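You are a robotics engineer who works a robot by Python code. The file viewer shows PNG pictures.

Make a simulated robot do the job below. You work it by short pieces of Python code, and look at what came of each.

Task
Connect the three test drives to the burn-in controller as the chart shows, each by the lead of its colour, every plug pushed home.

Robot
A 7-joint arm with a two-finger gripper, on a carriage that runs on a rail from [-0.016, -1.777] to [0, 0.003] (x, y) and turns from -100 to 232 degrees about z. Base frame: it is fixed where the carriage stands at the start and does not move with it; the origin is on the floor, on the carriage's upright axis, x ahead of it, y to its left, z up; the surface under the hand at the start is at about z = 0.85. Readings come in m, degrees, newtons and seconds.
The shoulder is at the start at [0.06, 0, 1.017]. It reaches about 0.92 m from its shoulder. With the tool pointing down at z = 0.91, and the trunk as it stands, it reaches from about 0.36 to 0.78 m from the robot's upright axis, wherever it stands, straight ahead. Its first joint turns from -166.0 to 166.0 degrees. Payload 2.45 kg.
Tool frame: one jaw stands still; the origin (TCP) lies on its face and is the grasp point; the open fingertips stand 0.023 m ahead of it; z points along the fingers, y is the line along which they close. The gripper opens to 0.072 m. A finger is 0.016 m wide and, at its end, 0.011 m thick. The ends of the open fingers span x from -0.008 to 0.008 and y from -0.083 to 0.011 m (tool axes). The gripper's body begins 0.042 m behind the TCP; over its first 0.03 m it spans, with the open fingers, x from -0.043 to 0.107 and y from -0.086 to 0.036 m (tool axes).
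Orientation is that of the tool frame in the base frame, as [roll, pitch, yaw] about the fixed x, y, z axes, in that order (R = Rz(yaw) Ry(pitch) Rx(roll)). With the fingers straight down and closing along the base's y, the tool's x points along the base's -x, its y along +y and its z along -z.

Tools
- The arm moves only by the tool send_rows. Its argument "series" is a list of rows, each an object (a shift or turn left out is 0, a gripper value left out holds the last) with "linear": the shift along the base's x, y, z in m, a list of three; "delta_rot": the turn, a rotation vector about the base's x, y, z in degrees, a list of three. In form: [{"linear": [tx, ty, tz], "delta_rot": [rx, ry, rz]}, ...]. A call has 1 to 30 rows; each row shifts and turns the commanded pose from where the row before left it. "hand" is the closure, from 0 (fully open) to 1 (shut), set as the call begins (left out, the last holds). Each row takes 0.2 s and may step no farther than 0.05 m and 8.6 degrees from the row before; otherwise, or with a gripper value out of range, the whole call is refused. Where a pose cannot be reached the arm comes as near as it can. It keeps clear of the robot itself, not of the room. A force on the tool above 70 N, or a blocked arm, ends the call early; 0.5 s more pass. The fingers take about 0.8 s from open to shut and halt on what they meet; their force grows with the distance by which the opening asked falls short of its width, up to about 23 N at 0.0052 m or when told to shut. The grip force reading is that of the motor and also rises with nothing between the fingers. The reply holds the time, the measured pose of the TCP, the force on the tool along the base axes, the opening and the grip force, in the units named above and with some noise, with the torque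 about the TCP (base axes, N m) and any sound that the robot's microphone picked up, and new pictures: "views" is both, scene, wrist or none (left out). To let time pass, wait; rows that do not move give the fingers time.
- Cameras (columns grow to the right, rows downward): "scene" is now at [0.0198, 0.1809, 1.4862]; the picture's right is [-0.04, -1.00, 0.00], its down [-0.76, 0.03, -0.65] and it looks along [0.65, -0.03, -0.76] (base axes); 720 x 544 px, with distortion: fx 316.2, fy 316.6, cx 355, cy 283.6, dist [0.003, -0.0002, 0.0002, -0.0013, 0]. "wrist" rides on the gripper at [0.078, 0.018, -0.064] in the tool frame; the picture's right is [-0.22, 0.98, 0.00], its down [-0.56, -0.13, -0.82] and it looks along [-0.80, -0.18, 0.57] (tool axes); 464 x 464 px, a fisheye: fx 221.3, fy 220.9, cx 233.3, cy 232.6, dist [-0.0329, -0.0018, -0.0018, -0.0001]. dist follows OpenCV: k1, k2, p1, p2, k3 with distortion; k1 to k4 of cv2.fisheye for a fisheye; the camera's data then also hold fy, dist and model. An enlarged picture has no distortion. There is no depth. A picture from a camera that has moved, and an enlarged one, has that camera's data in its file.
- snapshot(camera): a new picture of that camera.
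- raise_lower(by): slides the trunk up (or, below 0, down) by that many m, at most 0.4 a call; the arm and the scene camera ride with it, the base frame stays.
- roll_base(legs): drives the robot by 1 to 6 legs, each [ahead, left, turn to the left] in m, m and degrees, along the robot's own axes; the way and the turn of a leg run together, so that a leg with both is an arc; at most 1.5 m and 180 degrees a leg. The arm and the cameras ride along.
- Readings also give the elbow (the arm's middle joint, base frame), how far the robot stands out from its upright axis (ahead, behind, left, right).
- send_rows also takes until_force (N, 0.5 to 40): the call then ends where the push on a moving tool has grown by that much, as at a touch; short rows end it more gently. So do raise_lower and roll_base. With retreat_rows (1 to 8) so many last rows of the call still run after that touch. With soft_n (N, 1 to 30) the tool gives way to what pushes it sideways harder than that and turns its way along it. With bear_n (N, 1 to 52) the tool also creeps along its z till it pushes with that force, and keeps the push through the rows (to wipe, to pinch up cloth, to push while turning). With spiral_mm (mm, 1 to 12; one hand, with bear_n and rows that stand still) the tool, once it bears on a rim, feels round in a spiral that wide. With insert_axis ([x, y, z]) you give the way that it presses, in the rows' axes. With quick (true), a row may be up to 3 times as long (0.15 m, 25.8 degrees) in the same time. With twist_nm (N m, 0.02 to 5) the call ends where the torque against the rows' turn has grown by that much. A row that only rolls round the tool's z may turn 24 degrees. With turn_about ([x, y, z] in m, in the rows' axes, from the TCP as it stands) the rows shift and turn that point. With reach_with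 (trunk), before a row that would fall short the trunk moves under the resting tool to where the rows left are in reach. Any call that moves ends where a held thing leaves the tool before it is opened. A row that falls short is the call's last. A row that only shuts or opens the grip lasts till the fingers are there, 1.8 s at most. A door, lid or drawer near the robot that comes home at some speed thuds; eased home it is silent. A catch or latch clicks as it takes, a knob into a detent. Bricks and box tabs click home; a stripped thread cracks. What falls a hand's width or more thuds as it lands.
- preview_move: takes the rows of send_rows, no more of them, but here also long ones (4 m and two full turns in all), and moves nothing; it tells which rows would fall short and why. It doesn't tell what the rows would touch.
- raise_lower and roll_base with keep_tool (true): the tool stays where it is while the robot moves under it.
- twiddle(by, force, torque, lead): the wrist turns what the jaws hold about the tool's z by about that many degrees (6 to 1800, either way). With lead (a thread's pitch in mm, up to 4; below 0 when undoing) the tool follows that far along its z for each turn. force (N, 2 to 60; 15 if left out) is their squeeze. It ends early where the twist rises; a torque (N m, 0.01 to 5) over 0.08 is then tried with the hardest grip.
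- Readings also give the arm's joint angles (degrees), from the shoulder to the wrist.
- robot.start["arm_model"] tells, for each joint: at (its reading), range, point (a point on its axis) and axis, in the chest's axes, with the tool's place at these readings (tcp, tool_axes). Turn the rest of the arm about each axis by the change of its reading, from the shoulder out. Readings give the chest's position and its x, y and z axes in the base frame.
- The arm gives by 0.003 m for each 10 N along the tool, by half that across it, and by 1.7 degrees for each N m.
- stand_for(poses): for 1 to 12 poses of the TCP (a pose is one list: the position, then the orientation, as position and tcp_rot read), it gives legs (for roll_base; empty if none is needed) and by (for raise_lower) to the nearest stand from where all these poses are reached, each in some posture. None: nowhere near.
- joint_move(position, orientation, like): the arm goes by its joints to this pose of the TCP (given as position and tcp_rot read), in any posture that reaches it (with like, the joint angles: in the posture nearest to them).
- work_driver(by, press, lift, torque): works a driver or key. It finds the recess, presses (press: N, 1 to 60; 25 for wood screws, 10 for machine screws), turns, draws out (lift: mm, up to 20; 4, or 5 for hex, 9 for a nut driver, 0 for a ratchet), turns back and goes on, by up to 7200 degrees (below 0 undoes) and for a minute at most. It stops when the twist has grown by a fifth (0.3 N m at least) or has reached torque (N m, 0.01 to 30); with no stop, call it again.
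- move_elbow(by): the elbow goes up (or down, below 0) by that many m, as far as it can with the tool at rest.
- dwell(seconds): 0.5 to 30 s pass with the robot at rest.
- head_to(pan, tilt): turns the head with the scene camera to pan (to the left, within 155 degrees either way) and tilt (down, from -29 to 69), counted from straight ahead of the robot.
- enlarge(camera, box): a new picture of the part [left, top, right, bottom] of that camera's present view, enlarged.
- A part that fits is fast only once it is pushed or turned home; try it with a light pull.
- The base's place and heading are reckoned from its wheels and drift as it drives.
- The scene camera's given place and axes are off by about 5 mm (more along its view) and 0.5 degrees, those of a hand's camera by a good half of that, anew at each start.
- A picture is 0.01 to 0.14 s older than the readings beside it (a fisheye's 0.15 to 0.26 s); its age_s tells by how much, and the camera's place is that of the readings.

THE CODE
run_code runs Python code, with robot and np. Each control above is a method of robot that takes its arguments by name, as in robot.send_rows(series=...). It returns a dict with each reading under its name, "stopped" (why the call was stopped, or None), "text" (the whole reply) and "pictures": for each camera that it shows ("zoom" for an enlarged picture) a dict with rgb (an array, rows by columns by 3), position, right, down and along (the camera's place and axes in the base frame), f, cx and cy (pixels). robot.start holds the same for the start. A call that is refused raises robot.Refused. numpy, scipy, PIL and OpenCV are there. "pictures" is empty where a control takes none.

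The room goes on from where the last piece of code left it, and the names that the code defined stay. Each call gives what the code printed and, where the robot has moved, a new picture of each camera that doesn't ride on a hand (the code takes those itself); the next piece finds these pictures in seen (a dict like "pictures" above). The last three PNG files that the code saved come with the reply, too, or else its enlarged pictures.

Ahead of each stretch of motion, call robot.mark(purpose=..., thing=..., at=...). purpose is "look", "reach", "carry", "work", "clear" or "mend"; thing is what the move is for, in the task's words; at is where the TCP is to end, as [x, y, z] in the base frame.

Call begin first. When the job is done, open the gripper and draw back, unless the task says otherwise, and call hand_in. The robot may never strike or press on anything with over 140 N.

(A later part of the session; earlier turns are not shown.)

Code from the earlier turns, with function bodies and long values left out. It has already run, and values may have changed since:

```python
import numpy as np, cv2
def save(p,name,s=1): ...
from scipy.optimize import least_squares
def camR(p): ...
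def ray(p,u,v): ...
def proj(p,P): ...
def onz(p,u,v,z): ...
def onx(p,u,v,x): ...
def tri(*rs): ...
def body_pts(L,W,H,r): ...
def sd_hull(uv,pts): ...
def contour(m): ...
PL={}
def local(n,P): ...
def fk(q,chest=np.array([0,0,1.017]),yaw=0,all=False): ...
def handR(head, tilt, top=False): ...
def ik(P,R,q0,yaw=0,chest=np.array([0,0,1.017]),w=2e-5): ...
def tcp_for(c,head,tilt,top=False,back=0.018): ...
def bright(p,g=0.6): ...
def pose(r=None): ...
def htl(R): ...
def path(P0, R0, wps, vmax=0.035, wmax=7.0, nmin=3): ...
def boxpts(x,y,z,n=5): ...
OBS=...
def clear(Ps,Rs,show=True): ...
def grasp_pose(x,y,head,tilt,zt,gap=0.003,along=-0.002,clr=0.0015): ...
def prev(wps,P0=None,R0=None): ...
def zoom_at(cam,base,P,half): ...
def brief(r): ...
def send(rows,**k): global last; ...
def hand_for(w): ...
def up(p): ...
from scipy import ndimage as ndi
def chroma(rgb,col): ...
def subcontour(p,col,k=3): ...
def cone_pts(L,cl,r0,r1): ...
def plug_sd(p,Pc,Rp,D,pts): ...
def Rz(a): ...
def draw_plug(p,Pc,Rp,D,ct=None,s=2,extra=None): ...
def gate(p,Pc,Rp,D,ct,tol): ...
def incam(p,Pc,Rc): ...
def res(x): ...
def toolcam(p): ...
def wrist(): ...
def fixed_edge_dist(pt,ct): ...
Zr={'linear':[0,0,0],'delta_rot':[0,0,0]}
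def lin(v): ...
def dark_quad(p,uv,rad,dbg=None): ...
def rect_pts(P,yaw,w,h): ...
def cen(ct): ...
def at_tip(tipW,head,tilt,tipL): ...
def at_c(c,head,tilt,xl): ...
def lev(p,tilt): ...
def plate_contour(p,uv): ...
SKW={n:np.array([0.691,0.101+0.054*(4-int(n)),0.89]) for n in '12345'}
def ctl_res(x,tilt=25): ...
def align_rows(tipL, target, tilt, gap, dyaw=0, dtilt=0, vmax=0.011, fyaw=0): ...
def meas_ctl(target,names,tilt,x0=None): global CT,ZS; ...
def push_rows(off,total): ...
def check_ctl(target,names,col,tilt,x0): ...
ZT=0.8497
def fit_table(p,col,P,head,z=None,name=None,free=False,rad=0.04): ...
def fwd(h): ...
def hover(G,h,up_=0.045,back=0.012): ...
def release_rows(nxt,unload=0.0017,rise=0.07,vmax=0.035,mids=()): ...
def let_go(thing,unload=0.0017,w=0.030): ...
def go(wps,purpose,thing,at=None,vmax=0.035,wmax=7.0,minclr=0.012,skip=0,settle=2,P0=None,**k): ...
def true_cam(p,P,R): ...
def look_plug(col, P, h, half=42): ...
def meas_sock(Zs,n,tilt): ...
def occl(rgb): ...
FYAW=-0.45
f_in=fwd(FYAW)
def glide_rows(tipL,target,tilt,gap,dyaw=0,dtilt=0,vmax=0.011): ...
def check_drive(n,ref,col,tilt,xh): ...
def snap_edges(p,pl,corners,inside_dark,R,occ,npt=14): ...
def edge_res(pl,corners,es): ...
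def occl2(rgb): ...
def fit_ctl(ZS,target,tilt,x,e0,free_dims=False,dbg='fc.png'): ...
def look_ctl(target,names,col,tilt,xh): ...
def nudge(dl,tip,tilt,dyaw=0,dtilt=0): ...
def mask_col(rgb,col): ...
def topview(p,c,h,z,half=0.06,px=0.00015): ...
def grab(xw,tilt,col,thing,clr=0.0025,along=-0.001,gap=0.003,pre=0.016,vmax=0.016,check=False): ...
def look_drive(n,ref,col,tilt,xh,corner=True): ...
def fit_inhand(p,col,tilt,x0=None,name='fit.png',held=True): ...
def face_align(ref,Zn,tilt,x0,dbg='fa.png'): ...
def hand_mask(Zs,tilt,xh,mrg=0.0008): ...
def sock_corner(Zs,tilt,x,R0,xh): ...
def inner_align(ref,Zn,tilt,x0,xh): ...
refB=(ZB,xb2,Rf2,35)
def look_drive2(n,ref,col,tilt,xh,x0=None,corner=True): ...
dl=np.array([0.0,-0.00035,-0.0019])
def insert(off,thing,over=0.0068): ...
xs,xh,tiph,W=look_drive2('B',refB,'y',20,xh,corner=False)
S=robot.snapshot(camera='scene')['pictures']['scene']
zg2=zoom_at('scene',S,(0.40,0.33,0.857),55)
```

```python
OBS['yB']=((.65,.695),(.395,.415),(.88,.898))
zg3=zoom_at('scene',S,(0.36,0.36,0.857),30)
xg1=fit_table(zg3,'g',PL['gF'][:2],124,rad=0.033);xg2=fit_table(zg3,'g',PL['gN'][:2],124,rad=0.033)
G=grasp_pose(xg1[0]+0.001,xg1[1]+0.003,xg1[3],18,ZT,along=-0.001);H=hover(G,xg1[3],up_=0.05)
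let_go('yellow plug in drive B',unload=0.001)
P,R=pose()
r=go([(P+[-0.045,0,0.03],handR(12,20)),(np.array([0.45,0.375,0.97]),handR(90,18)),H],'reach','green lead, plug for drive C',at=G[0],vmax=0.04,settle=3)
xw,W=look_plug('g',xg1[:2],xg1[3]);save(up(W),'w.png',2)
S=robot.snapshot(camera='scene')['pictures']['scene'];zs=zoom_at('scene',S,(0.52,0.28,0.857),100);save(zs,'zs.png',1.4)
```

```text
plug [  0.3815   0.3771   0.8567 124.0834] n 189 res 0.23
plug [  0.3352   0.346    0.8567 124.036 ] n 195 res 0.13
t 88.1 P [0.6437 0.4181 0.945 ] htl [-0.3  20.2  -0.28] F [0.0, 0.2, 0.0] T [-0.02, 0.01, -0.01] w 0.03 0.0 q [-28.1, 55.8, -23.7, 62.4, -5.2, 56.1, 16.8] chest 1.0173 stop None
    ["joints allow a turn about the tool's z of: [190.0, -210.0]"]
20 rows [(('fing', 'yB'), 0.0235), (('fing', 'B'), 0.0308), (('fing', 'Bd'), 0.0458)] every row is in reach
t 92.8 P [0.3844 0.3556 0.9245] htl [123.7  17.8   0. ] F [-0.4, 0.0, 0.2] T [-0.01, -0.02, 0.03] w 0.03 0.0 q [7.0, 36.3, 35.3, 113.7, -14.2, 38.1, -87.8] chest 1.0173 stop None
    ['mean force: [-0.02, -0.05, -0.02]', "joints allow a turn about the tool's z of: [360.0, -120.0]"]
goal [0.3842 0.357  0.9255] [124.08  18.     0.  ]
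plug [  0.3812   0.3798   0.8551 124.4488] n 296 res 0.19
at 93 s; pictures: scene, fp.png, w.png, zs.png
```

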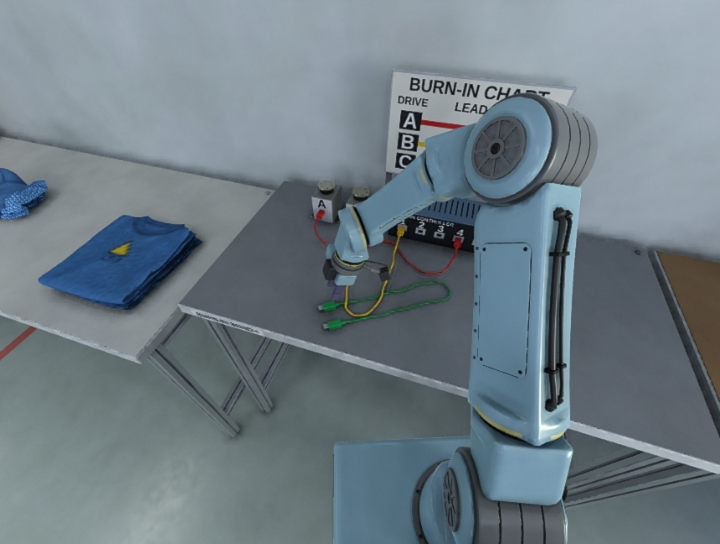

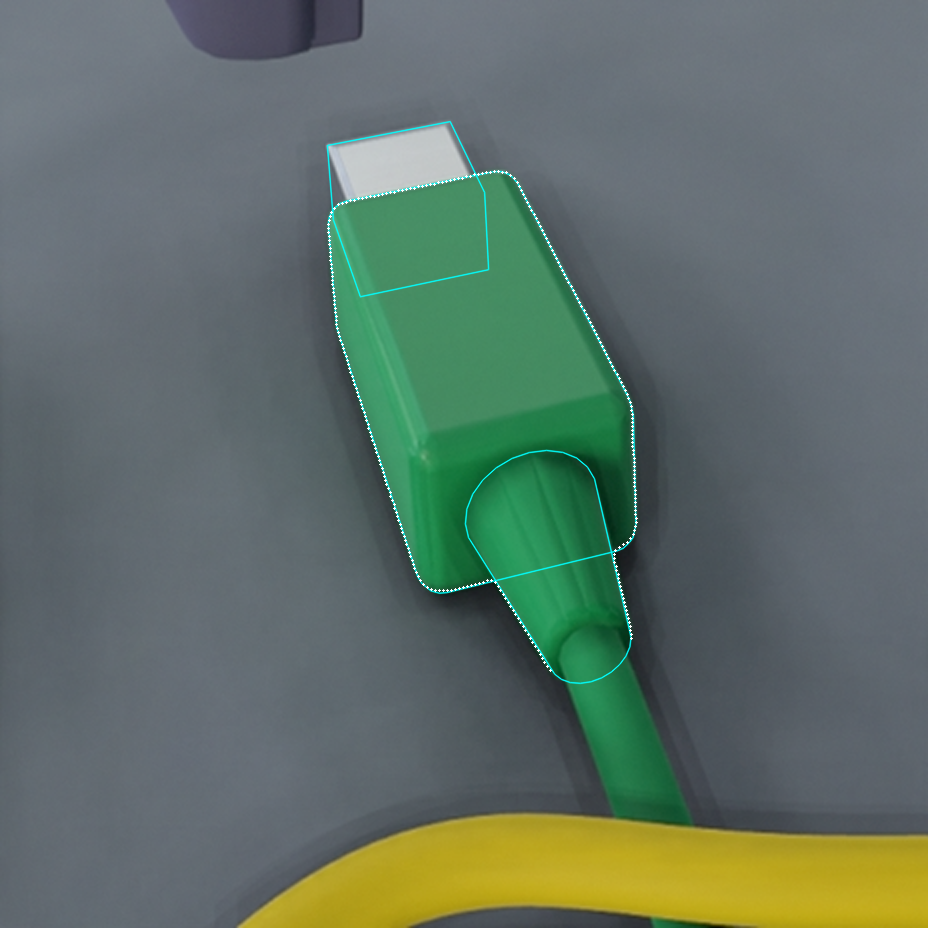

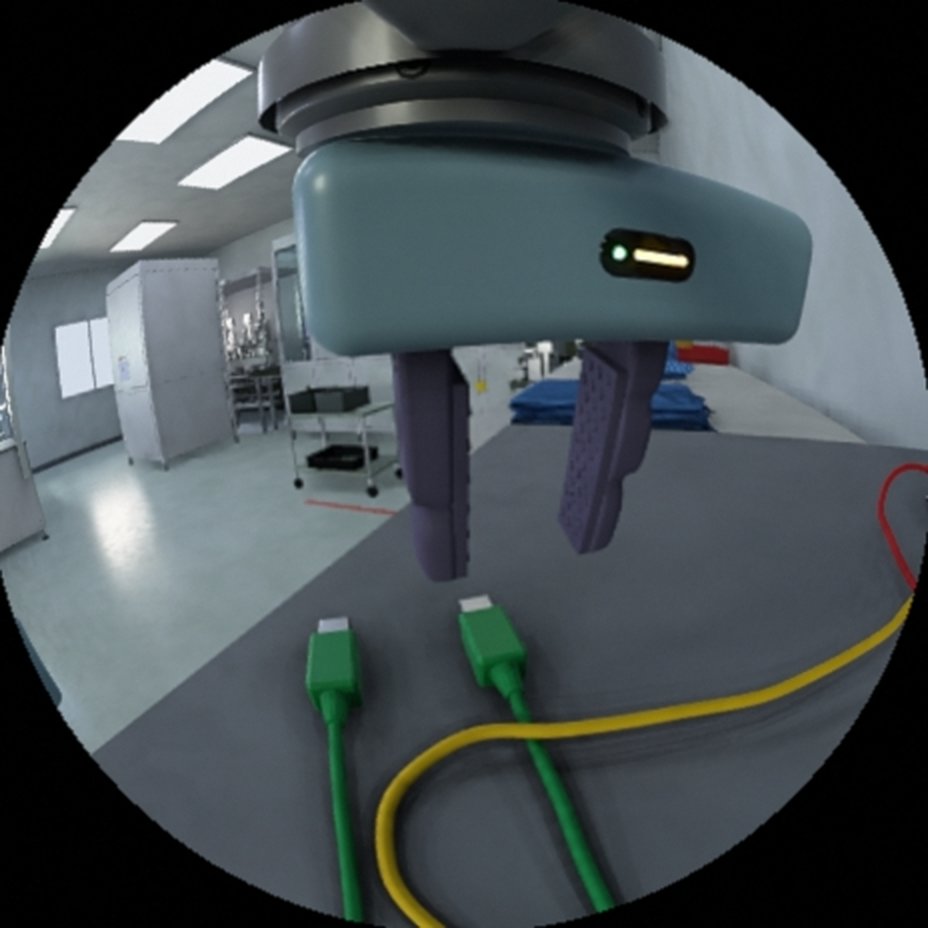

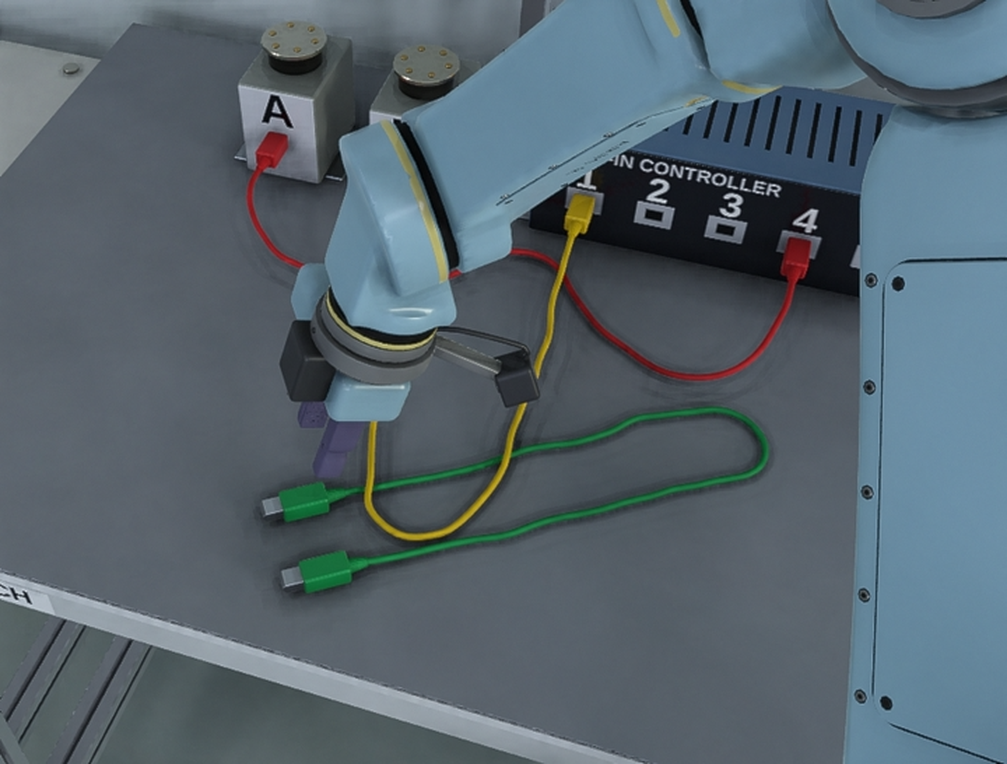

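```python
xh,tiph=grab(xw,18,'g','green lead, plug for drive C')
SKW['C']=np.array([0.6915,-0.1055,0.889])
goal=at_tip(SKW['C']+[-0.028,0.0165,-0.001],FYAW,18,tiph)
wps=[at_c((0.373,0.378,0.878),122,18,xh),at_c((0.318,0.335,0.90),102,18,xh),at_c((0.345,0.235,0.94),78,18,xh),at_c((0.45,0.07,0.965),42,18,xh),at_c((0.585,-0.06,0.92),6,18,xh),goal]
rows,Ps,Rs=path(*pose(),wps,vmax=0.036,wmax=6.5);print(len(rows),clear(Ps[3:],Rs[3:]),robot.preview_move(series=rows)['text'])
print(min(np.linalg.norm(P-R[:,2]*0.1816-[0.056,0.02,1.017]) for P,R in zip(Ps,Rs)))
```

```text
6 rows [(('fing', 'table'), 0.0006), (('cam', 'table'), 0.0468), (('body', 'table'), 0.0584)] every row is in reach
t 94.3 P [0.3771 0.3672 0.8756] htl [124.4  17.8  -0. ] F [-0.1, 0.2, 0.4] T [-0.02, -0.01, 0.04] w 0.03 0.0 q [2.5, 41.6, 31.4, 114.5, -13.6, 30.3, -85.2] chest 1.0178 stop None
    ["joints allow a turn about the tool's z of: [360.0, -120.0]"]
goal [0.3763 0.3666 0.8749] [124.45  18.     0.  ]
t 95.2 P [0.3782 0.369  0.8755] htl [124.77  18.1   -0.1 ] F [0.5, 0.1, -0.3] T [0.0, -0.02, 0.0] w 0.0161 22.5 q [2.8, 41.9, 31.8, 114.0, -13.7, 30.6, -85.7] chest 1.0178 stop None
    ['mean force: [-0.27, 0.24, 0.28]', "joints allow a turn about the tool's z of: [360.0, -120.0]"]
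plug centre [  7.6688  -8.8933 -20.3725] rpy [ 0.07  0.19 -0.48] tip [ 34.5977  -9.1197 -20.4622] n 198 res 0.21
23 [(('fing', 'table'), 0.0341), (('fing', 'C'), 0.0463), (('body', 'C'), 0.0576), (('fing', 'Cd'), 0.0613), (('flange', 'Cd'), 0.0674)] every row is in reach
0.3253765336637811
at 95 s; pictures: scene, fit.png
```

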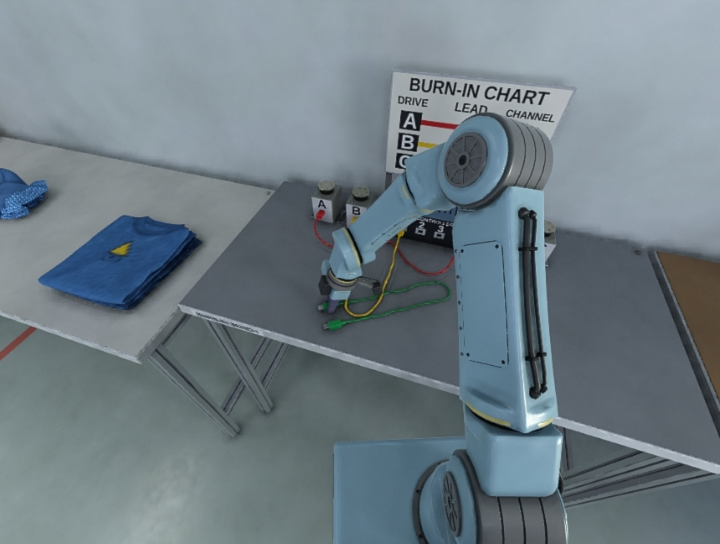

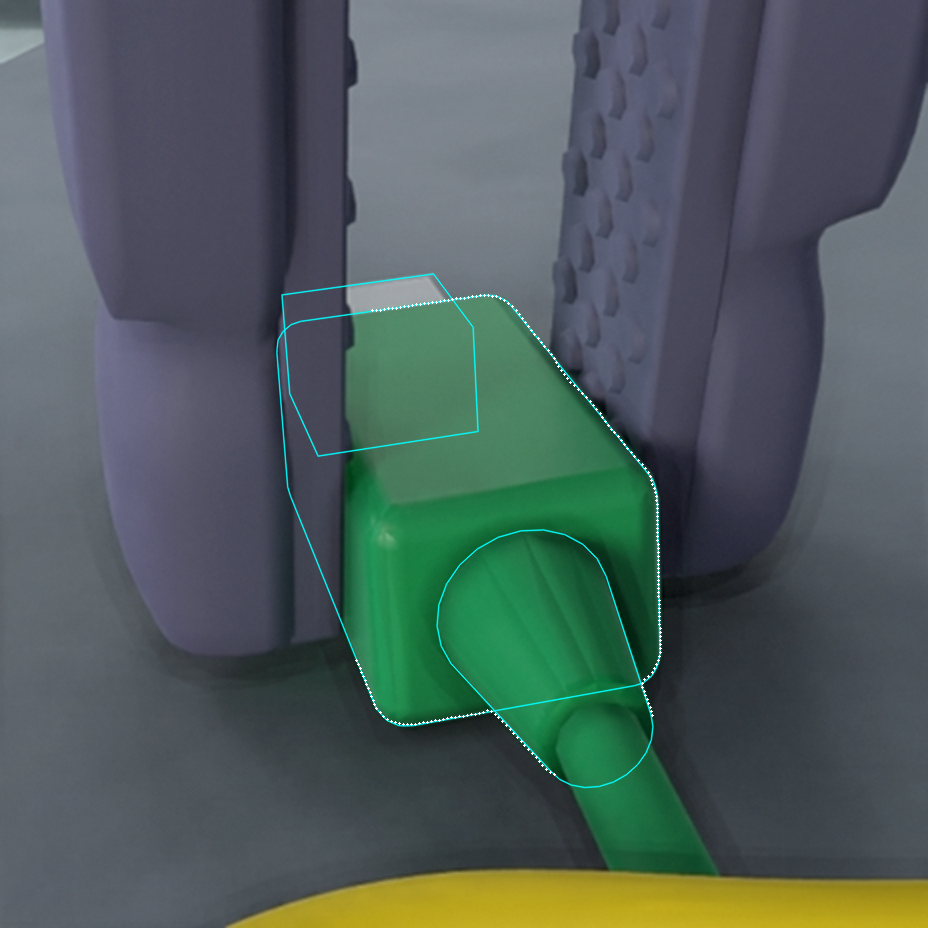

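```python
r=go(wps,'carry','green lead, plug for drive C',vmax=0.036,wmax=6.5,skip=3,settle=4)
W=wrist();save(up(W),'w.png',2)
Z=zoom_at('wrist',toolcam(W),(-0.002,-0.0085,0.018),50);xh,tiph=fit_inhand(Z,'g',18,x0=xh)
ZCs=zoom_at('wrist',W,SKW['C']+[0,0,0.014],40);save(up(ZCs),'zc.png',2)
```

```text
23 rows [(('fing', 'table'), 0.0341), (('fing', 'C'), 0.0463), (('body', 'C'), 0.0576)] every row is in reach
t 100.7 P [ 0.6302 -0.0804  0.9077] htl [-0.44 18.1   0.19] F [0.1, 0.2, 0.6] T [0.0, 0.04, 0.0] w 0.0161 23.3 q [27.1, 39.9, -5.8, 100.4, 11.7, 26.7, -33.3] chest 1.0177 stop None
    ['mean force: [0.06, -0.14, -0.15]', "joints allow a turn about the tool's z of: [260.0, -200.0]"]
goal [ 0.629  -0.0796  0.9085] [-0.45 18.    0.  ]
plug centre [  7.83    -8.8986 -20.4735] rpy [0.25 0.26 0.39] tip [ 34.7591  -8.7137 -20.5959] n 196 res 0.2
at 101 s; pictures: scene, w.png, fit.png, zc.png
```

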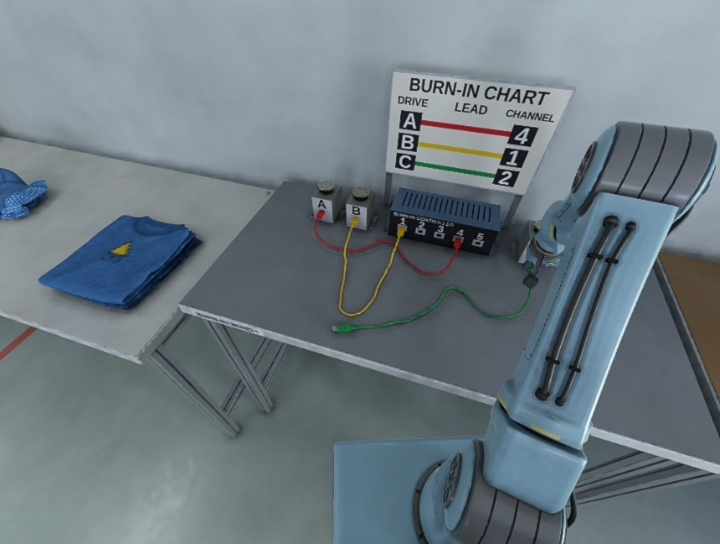

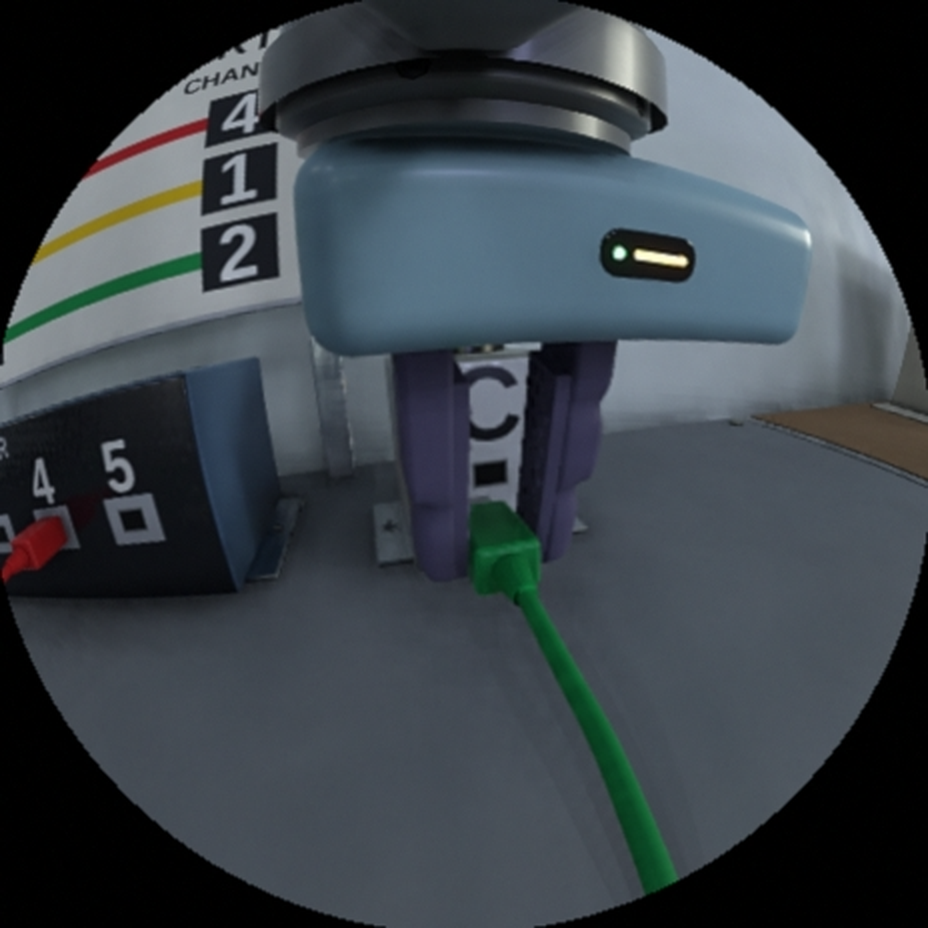

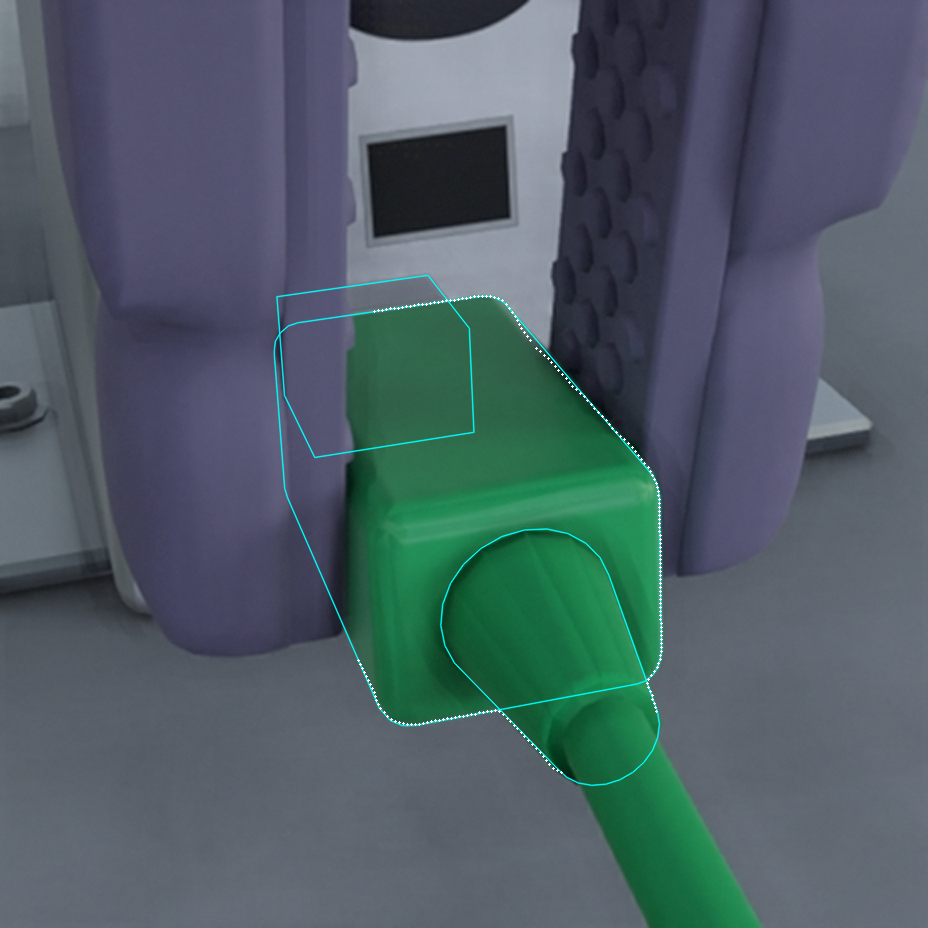

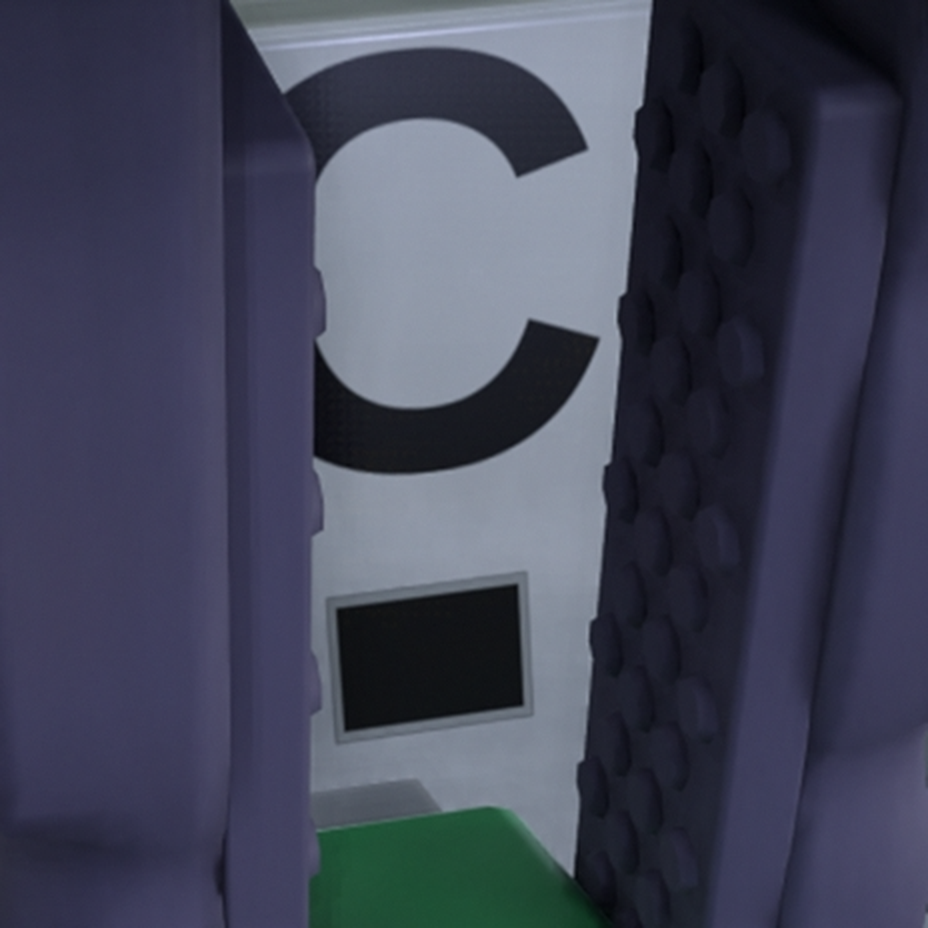

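```python
xc,Rfc=meas_sock(ZCs,'C',18);print((xc-tiph)*1000)
m=hand_mask(ZCs,18,xh,0.0003)
ZCr=dict(ZCs);a=ZCs['rgb'].astype(float).copy();ZCr['rgb']=a
def inner_align(ref,Zn,tilt,x0,xh):
    Zr_,xr_,Rr,tr=ref[:4];Pn,Rn=pose();Rw=Rn@handR(0,tilt).T;R0=Rw.T@Rz(FYAW)
    uu,vv=np.meshgrid(np.arange(-.022,.022,.00015),np.arange(-.008,.039,.00015));Q=np.stack([0*uu.ravel(),uu.ravel(),vv.ravel()],1)
    def samp(img,uv,cv=np.nan): return ndi.map_coordinates(img,[uv[:,1],uv[:,0]],order=1,cval=cv)
    pr=lev(Zr_,tr);u1=proj(pr,Q@Rr.T+xr_);pl=lev(Zn,tilt);o2=hand_mask(Zn,tilt,xh,0.0002)
    ok1=samp(ref[4].astype(float),u1,1)<.01 if len(ref)>4 else True
    def nrm(p,uv):
        g=p['rgb'].astype(float).mean(2);v=samp(g,uv);hi=np.nanpercentile(v,88);return np.clip((g/hi-0.42)/0.3,0,1)
    x=np.array(x0);T=lambda x:Q@R0.T+x;g1=nrm(Zr_,u1);g2=nrm(Zn,proj(pl,T(x)))
    k=Zn['f']/Zr_['f']*np.linalg.norm(xr_-pr['position'])/np.linalg.norm(x0-pl['position'])
    for sg in (4,2,1):
        a=ndi.gaussian_filter(g1,sg);b=ndi.gaussian_filter(g2,sg*k);I1=samp(a,u1)
        ok=ok1&(samp(ndi.binary_dilation(o2,iterations=int(sg*1.5*k)+1).astype(float),proj(pl,T(x)),1)<.01)&np.isfinite(I1)
        f=lambda x:np.nan_to_num(samp(b,proj(pl,T(x)[ok]))-I1[ok])
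        s=least_squares(f,x,loss='soft_l1',f_scale=0.1,x_scale=1e-3,jac=lambda x:np.stack([(f(x+e)-f(x-e))/(2*e.sum()) for e in np.diag([5e-5]*3)],1));x=s.x
    A=np.nan_to_num(samp(g1,u1)).reshape(uu.shape)*255;B=np.nan_to_num(samp(g2,proj(pl,T(x)))).reshape(uu.shape)*255
    save((np.stack([A,B,B],2)*(0.5+0.5*ok.reshape(uu.shape))[...,None])[::-1,::-1],'ia.png',2)
    print('inner socket',x*1000,'world',Pn+Rw@x);return x
refC=(ZCs,xc.copy(),Rfc.copy(),18,m)
Pn,Rn=pose();SKW['C']=Pn+Rn@handR(0,18).T@xc
assert 0.02<(xc-tiph)[0]<0.035
rows,P1=glide_rows(tiph,xc,18,0.003,dyaw=-0.2,vmax=0.009)
robot.mark(purpose='carry',thing='green lead, plug for drive C',at=[float(a) for a in P1])
r=send(rows+[Zr,Zr,Zr]);print(P1)
xs,xh,tiph,W=look_drive2('C',refC,'g',18,xh,x0=tiph+[0.003,0,0])
```

```text
socket [ 61.1438 -22.8829 -19.0246] res 0.07 world [ 0.6912 -0.1037  0.8887]
[ 26.3848 -14.1692   1.5712]
t 102.6 P [ 0.6521 -0.0938  0.9104] htl [-0.94 18.    0.19] F [0.1, 0.6, -0.1] T [0.0, 0.0, 0.03] w 0.0161 23.2 q [27.5, 42.4, -6.6, 94.4, 10.2, 30.9, -33.7] chest 1.0177 stop None
    ['mean force: [0.08, -0.3, -0.21]', "joints allow a turn about the tool's z of: [260.0, -190.0]"]
[ 0.6535 -0.0946  0.9093]
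plug centre [  7.9189  -8.9184 -20.5222] rpy [0.24 0.19 0.45] tip [ 34.8479  -8.7048 -20.6119] n 196 res 0.21
inner socket [ 38.868  -10.4088 -21.6478] world [ 0.6908 -0.1048  0.8887]
corner fit [ 38.868  -10.373  -21.7571] [9, 15]
tip->socket [ 4.02   -1.6682 -1.1452]
at 103 s; pictures: scene, fit.png, ia.png, sc.png
```

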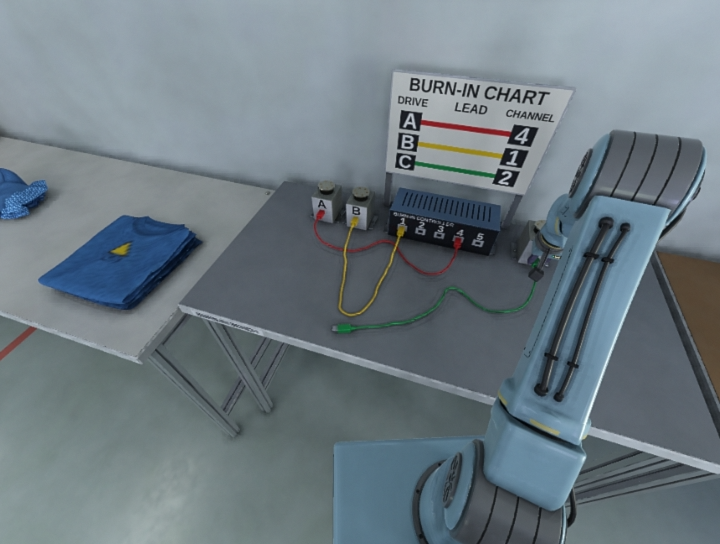

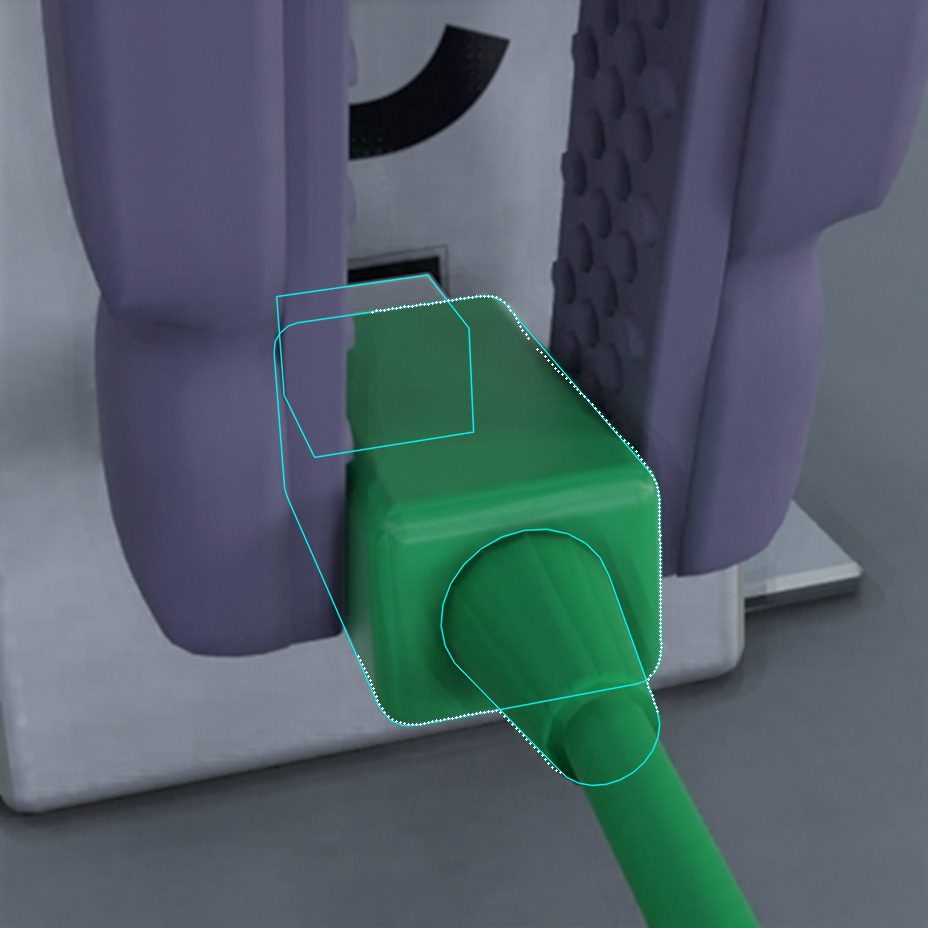

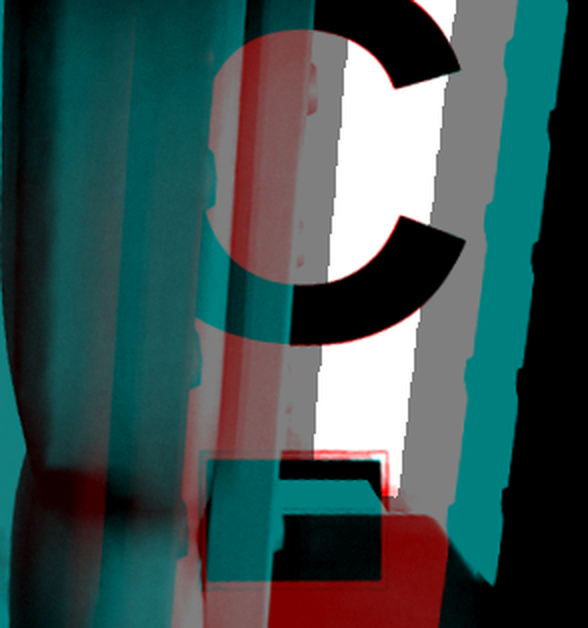

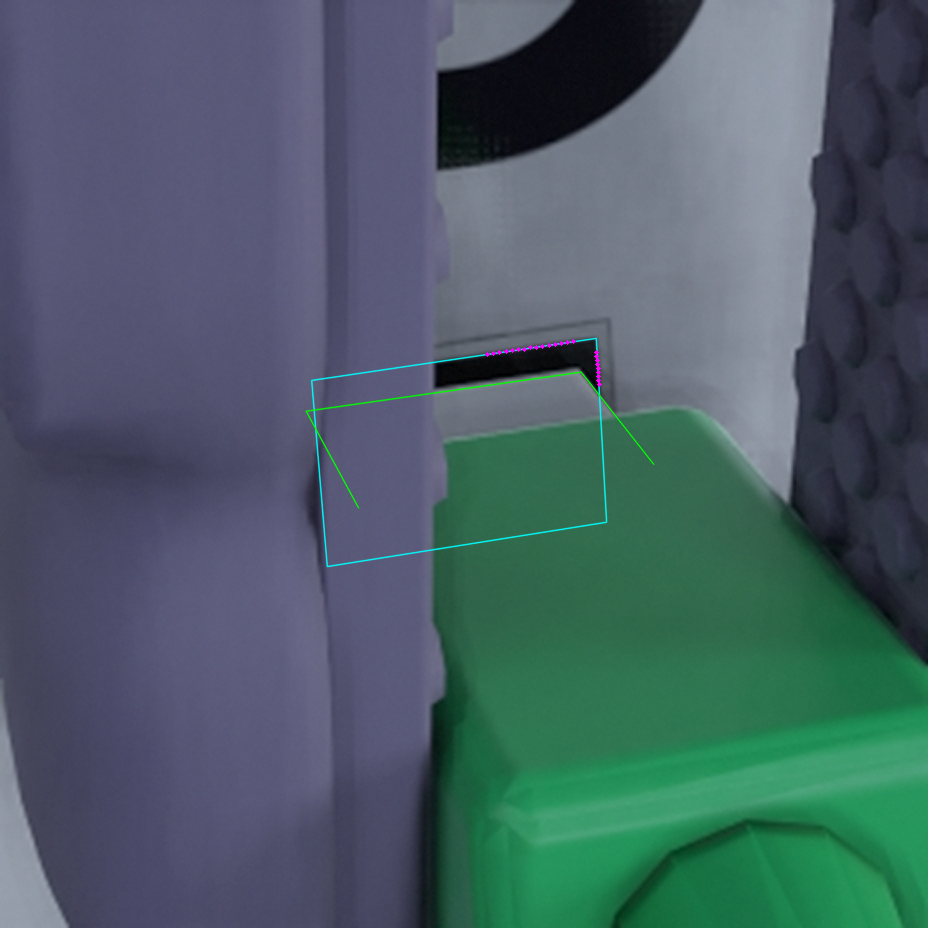

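```python
dl=np.array([0.0021,-0.0016,-0.0011])
r=send(nudge(dl,tiph,18)+[Zr,Zr,Zr])
xs,xh,tiph,W=look_drive2('C',refC,'g',18,xh,x0=xs-dl)
off=xs-tiph
if abs(off[1])<0.00065 and abs(off[2])<0.00065 and 0.0005<off[0]<0.004:
    r=insert([off[0],0.8*off[1],0.8*off[2]],'green plug into drive C')
    xs,xh,tiph,W=look_drive2('C',refC,'g',18,xh,corner=False)
```

```text
t 103.5 P [ 0.6534 -0.0955  0.9092] htl [-0.94 18.    0.19] F [0.2, -0.3, 0.8] T [-0.02, 0.0, -0.01] w 0.0161 22.7 q [27.7, 42.7, -6.6, 94.0, 10.1, 31.1, -33.8] chest 1.0177 stop None
    ['mean force: [0.08, 0.02, 0.13]', "joints allow a turn about the tool's z of: [260.0, -190.0]"]
plug centre [  7.8952  -8.9117 -20.5046] rpy [0.25 0.16 0.46] tip [ 34.8242  -8.6941 -20.5789] n 193 res 0.19
inner socket [ 36.754   -8.7602 -20.4819] world [ 0.69   -0.1048  0.8887]
corner fit [ 36.754  -8.708 -20.466] [5, 11]
tip->socket [ 1.9298 -0.0138  0.1129]
t 107.1 P [ 0.6693 -0.0942  0.9099] htl [-0.88 17.2   0.38] F [-1.9, -0.5, 2.1] T [-0.06, -0.02, 0.01] w 0.0161 22.5 q [26.8, 44.5, -7.6, 89.8, 8.6, 34.7, -33.3] chest 1.0178 stop stopped in row 15: the force on the tool changed by as much as was asked; the commanded pose now lies on the row's line, as far along as the tool got
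    ["joints allow a turn about the tool's z of: [260.0, -190.0]", 'heard: snap', "stopped in row 15: the force on the tool changed by as much as was asked; the commanded pose now lies on the row's line, as far along as the tool got"]
plug centre [  7.8383  -8.9241 -20.4777] rpy [0.24 0.32 0.4 ] tip [ 34.7673  -8.7381 -20.6276] n 195 res 0.19
inner socket [ 22.6959  -9.0876 -20.5254] world [ 0.6916 -0.1035  0.889 ]
tip->socket [-12.0714  -0.3496   0.1022]
at 107 s; pictures: scene, sc.png, fit.png, ia.png
```

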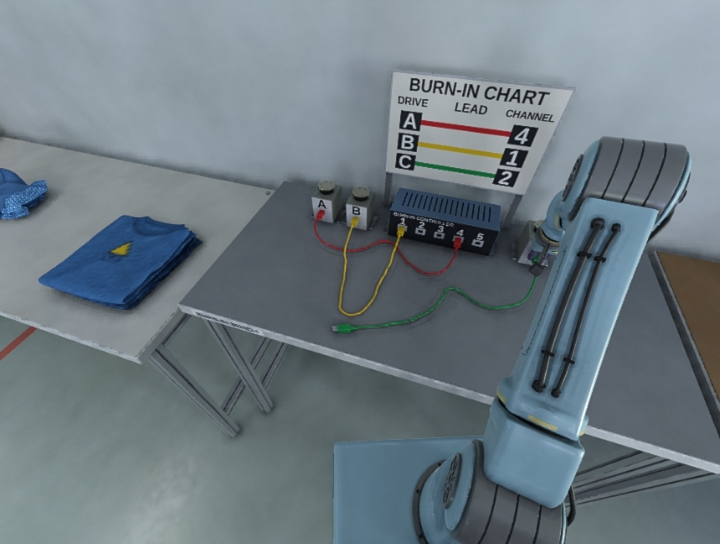

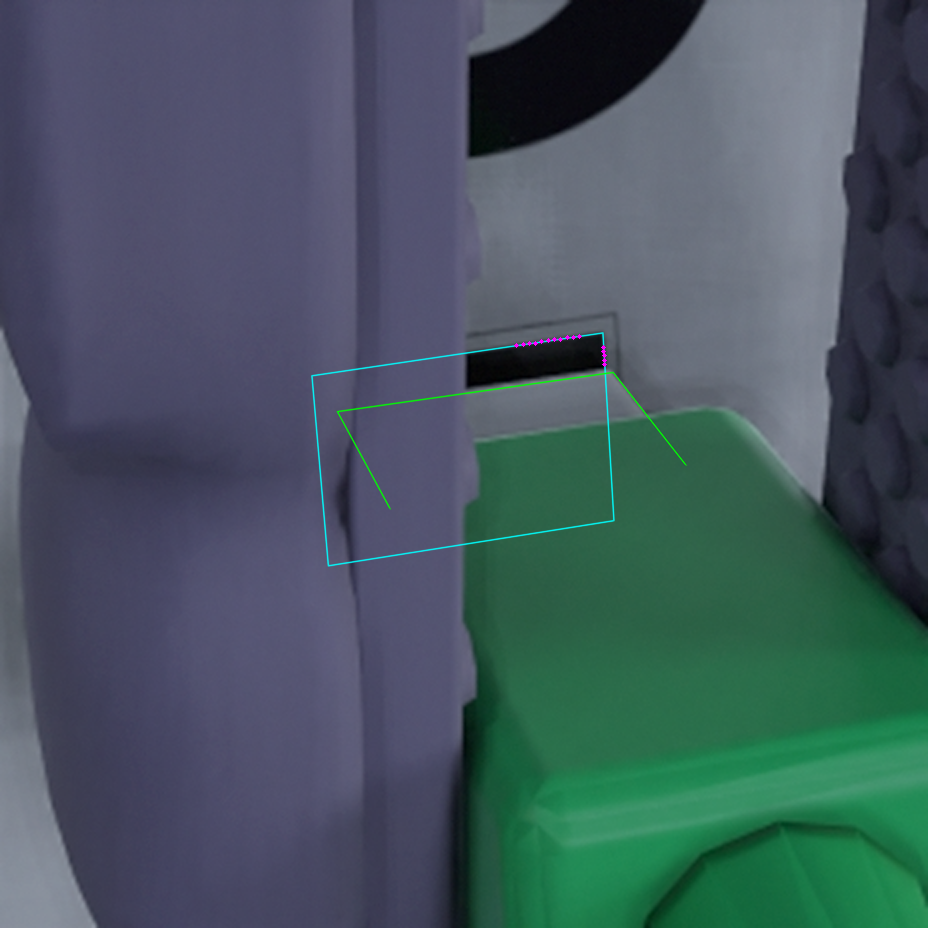

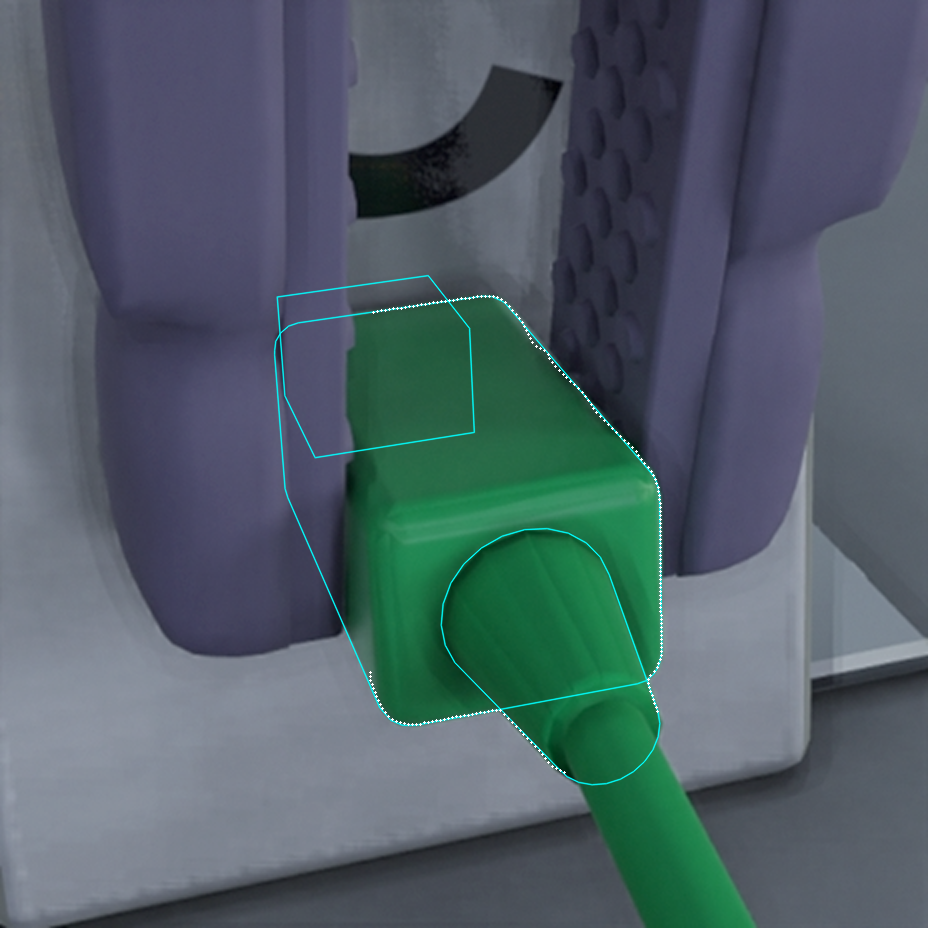

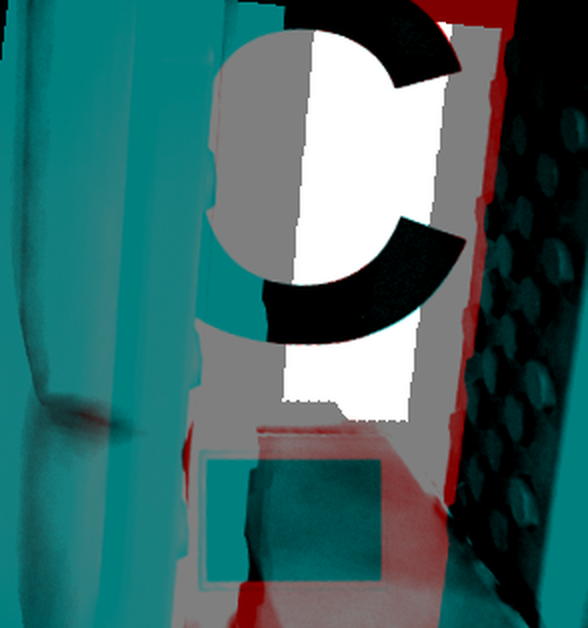

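```python
r=send([lin(-f_in*0.0012),lin(-f_in*0.0011),Zr,Zr,Zr])
xs,xh,tiph,W=look_drive2('C',refC,'g',18,xh,corner=False)
S=robot.snapshot(camera='scene')['pictures']['scene'];c=onz(S,343,328,0.857)
zg4=zoom_at('scene',S,c,30);xg2=fit_table(zg4,'g',c[:2],115,rad=0.033,name='fs.png')
zs=zoom_at('scene',S,(0.68,0.33,0.89),62);save(zs,'zs.png',1.5)
```

```text
t 108.1 P [ 0.6691 -0.0943  0.9097] htl [-0.91 17.5   0.29] F [3.0, 0.1, 2.5] T [-0.04, -0.12, 0.08] w 0.0161 23.1 q [27.0, 44.4, -7.3, 90.1, 8.8, 34.3, -33.4] chest 1.0178 stop None
    ['mean force: [2.24, 0.36, 1.66]', "joints allow a turn about the tool's z of: [260.0, -190.0]"]
plug centre [  7.8671  -8.9229 -20.4918] rpy [0.19 0.32 0.39] tip [ 34.796   -8.7378 -20.641 ] n 196 res 0.19
inner socket [ 22.6506  -8.9911 -20.4668] world [ 0.6914 -0.1035  0.889 ]
tip->socket [-12.1454  -0.2533   0.1742]
plug [  0.3319   0.3214   0.8567 110.7161] n 216 res 0.18
at 108 s; pictures: scene, ia.png, fs.png, zs.png
```

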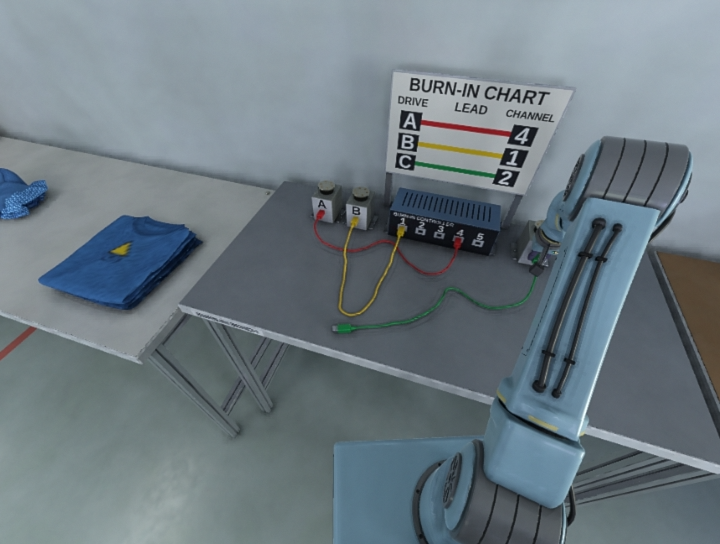

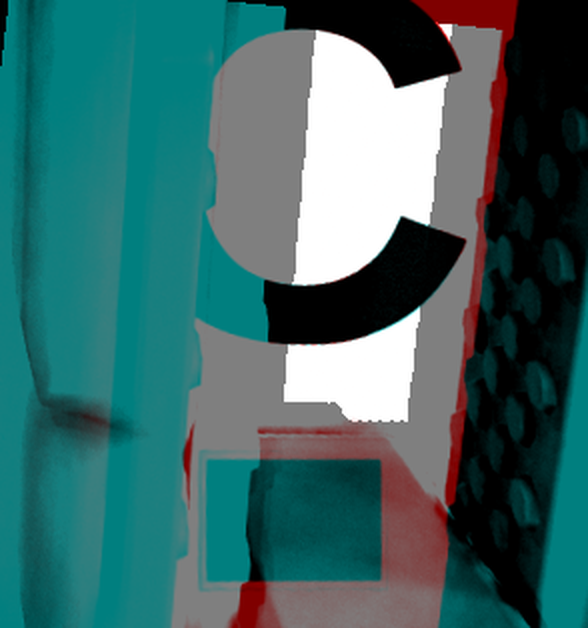

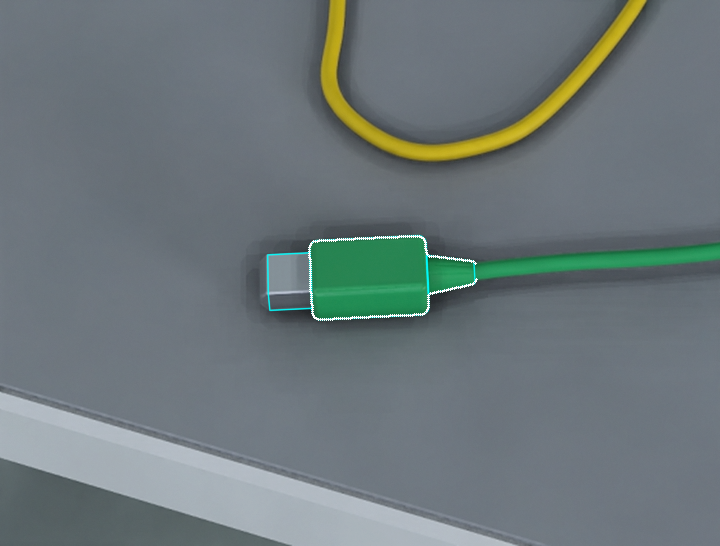

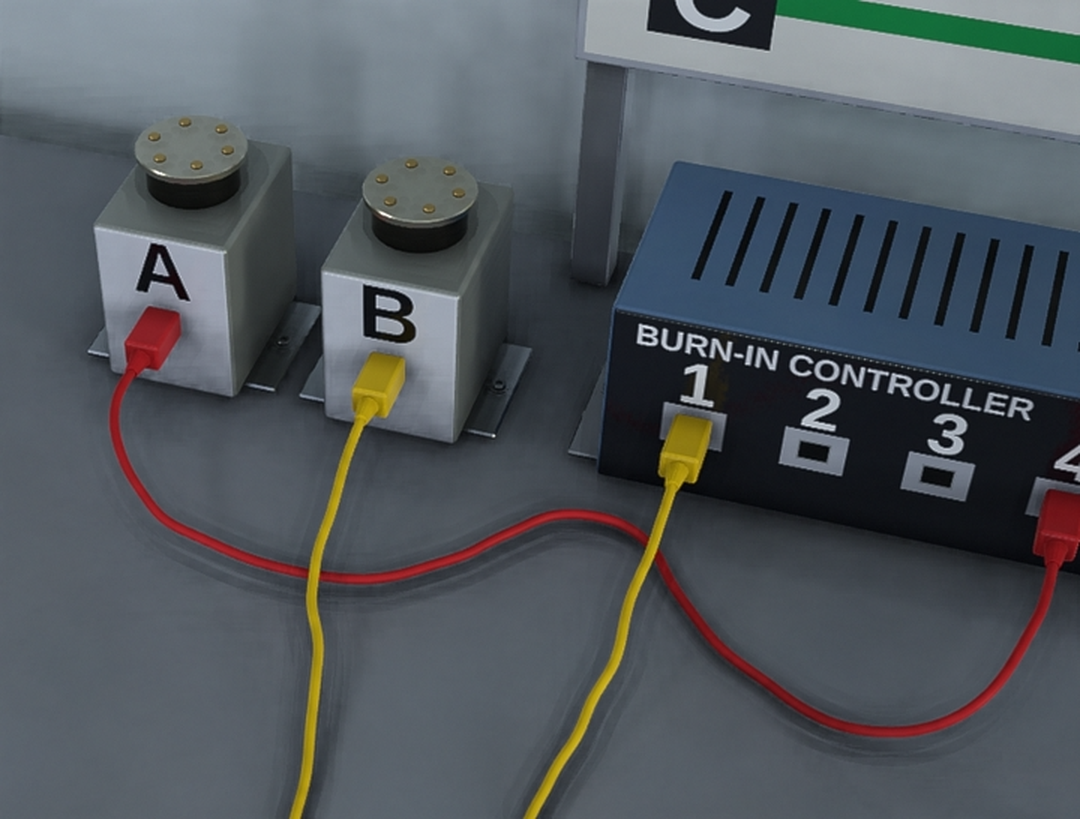

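```python
OBS['gC']=((.645,.691),(-.114,-.094),(.88,.898))
G=grasp_pose(xg2[0],xg2[1]+0.003,xg2[3],18,ZT,along=-0.001);H=hover(G,xg2[3],up_=0.045)
let_go('green plug in drive C',unload=0.0009,w=0.028)
P,R=pose()
r=go([(P+[-0.04,0.03,0.025],handR(10,18)),(np.array([0.42,0.20,0.965]),handR(85,18)),H],'reach','green lead, plug for channel 2',at=G[0],vmax=0.04,settle=3)
xw,W=look_plug('g',xg2[:2],xg2[3]);save(up(W),'w.png',2)
```

```text
t 110.0 P [ 0.6453 -0.0922  0.9458] htl [-0.94 17.1   0.19] F [-0.1, 0.7, -0.1] T [0.03, 0.02, 0.01] w 0.028 0.1 q [26.1, 38.7, -8.4, 94.4, 7.2, 36.4, -33.3] chest 1.0177 stop None
    ["joints allow a turn about the tool's z of: [260.0, -190.0]"]
18 rows [(('fing', 'gC'), 0.0234), (('fing', 'C'), 0.0301), (('fing', 'Cd'), 0.0451)] every row is in reach
t 114.3 P [0.3281 0.2998 0.9184] htl [110.62  18.1    0.38] F [-0.4, -0.3, 0.0] T [0.02, -0.04, -0.04] w 0.028 0.1 q [10.9, 28.7, 35.6, 131.2, -3.0, 21.9, -78.1] chest 1.0177 stop None
    ['mean force: [0.14, 0.08, 0.37]', "joints allow a turn about the tool's z of: [360.0, -150.0]"]
goal [0.3283 0.3015 0.9205] [110.72  18.     0.  ]
plug [  0.3317   0.3242   0.856  110.9814] n 301 res 0.15
at 114 s; pictures: scene, fp.png, w.png
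```

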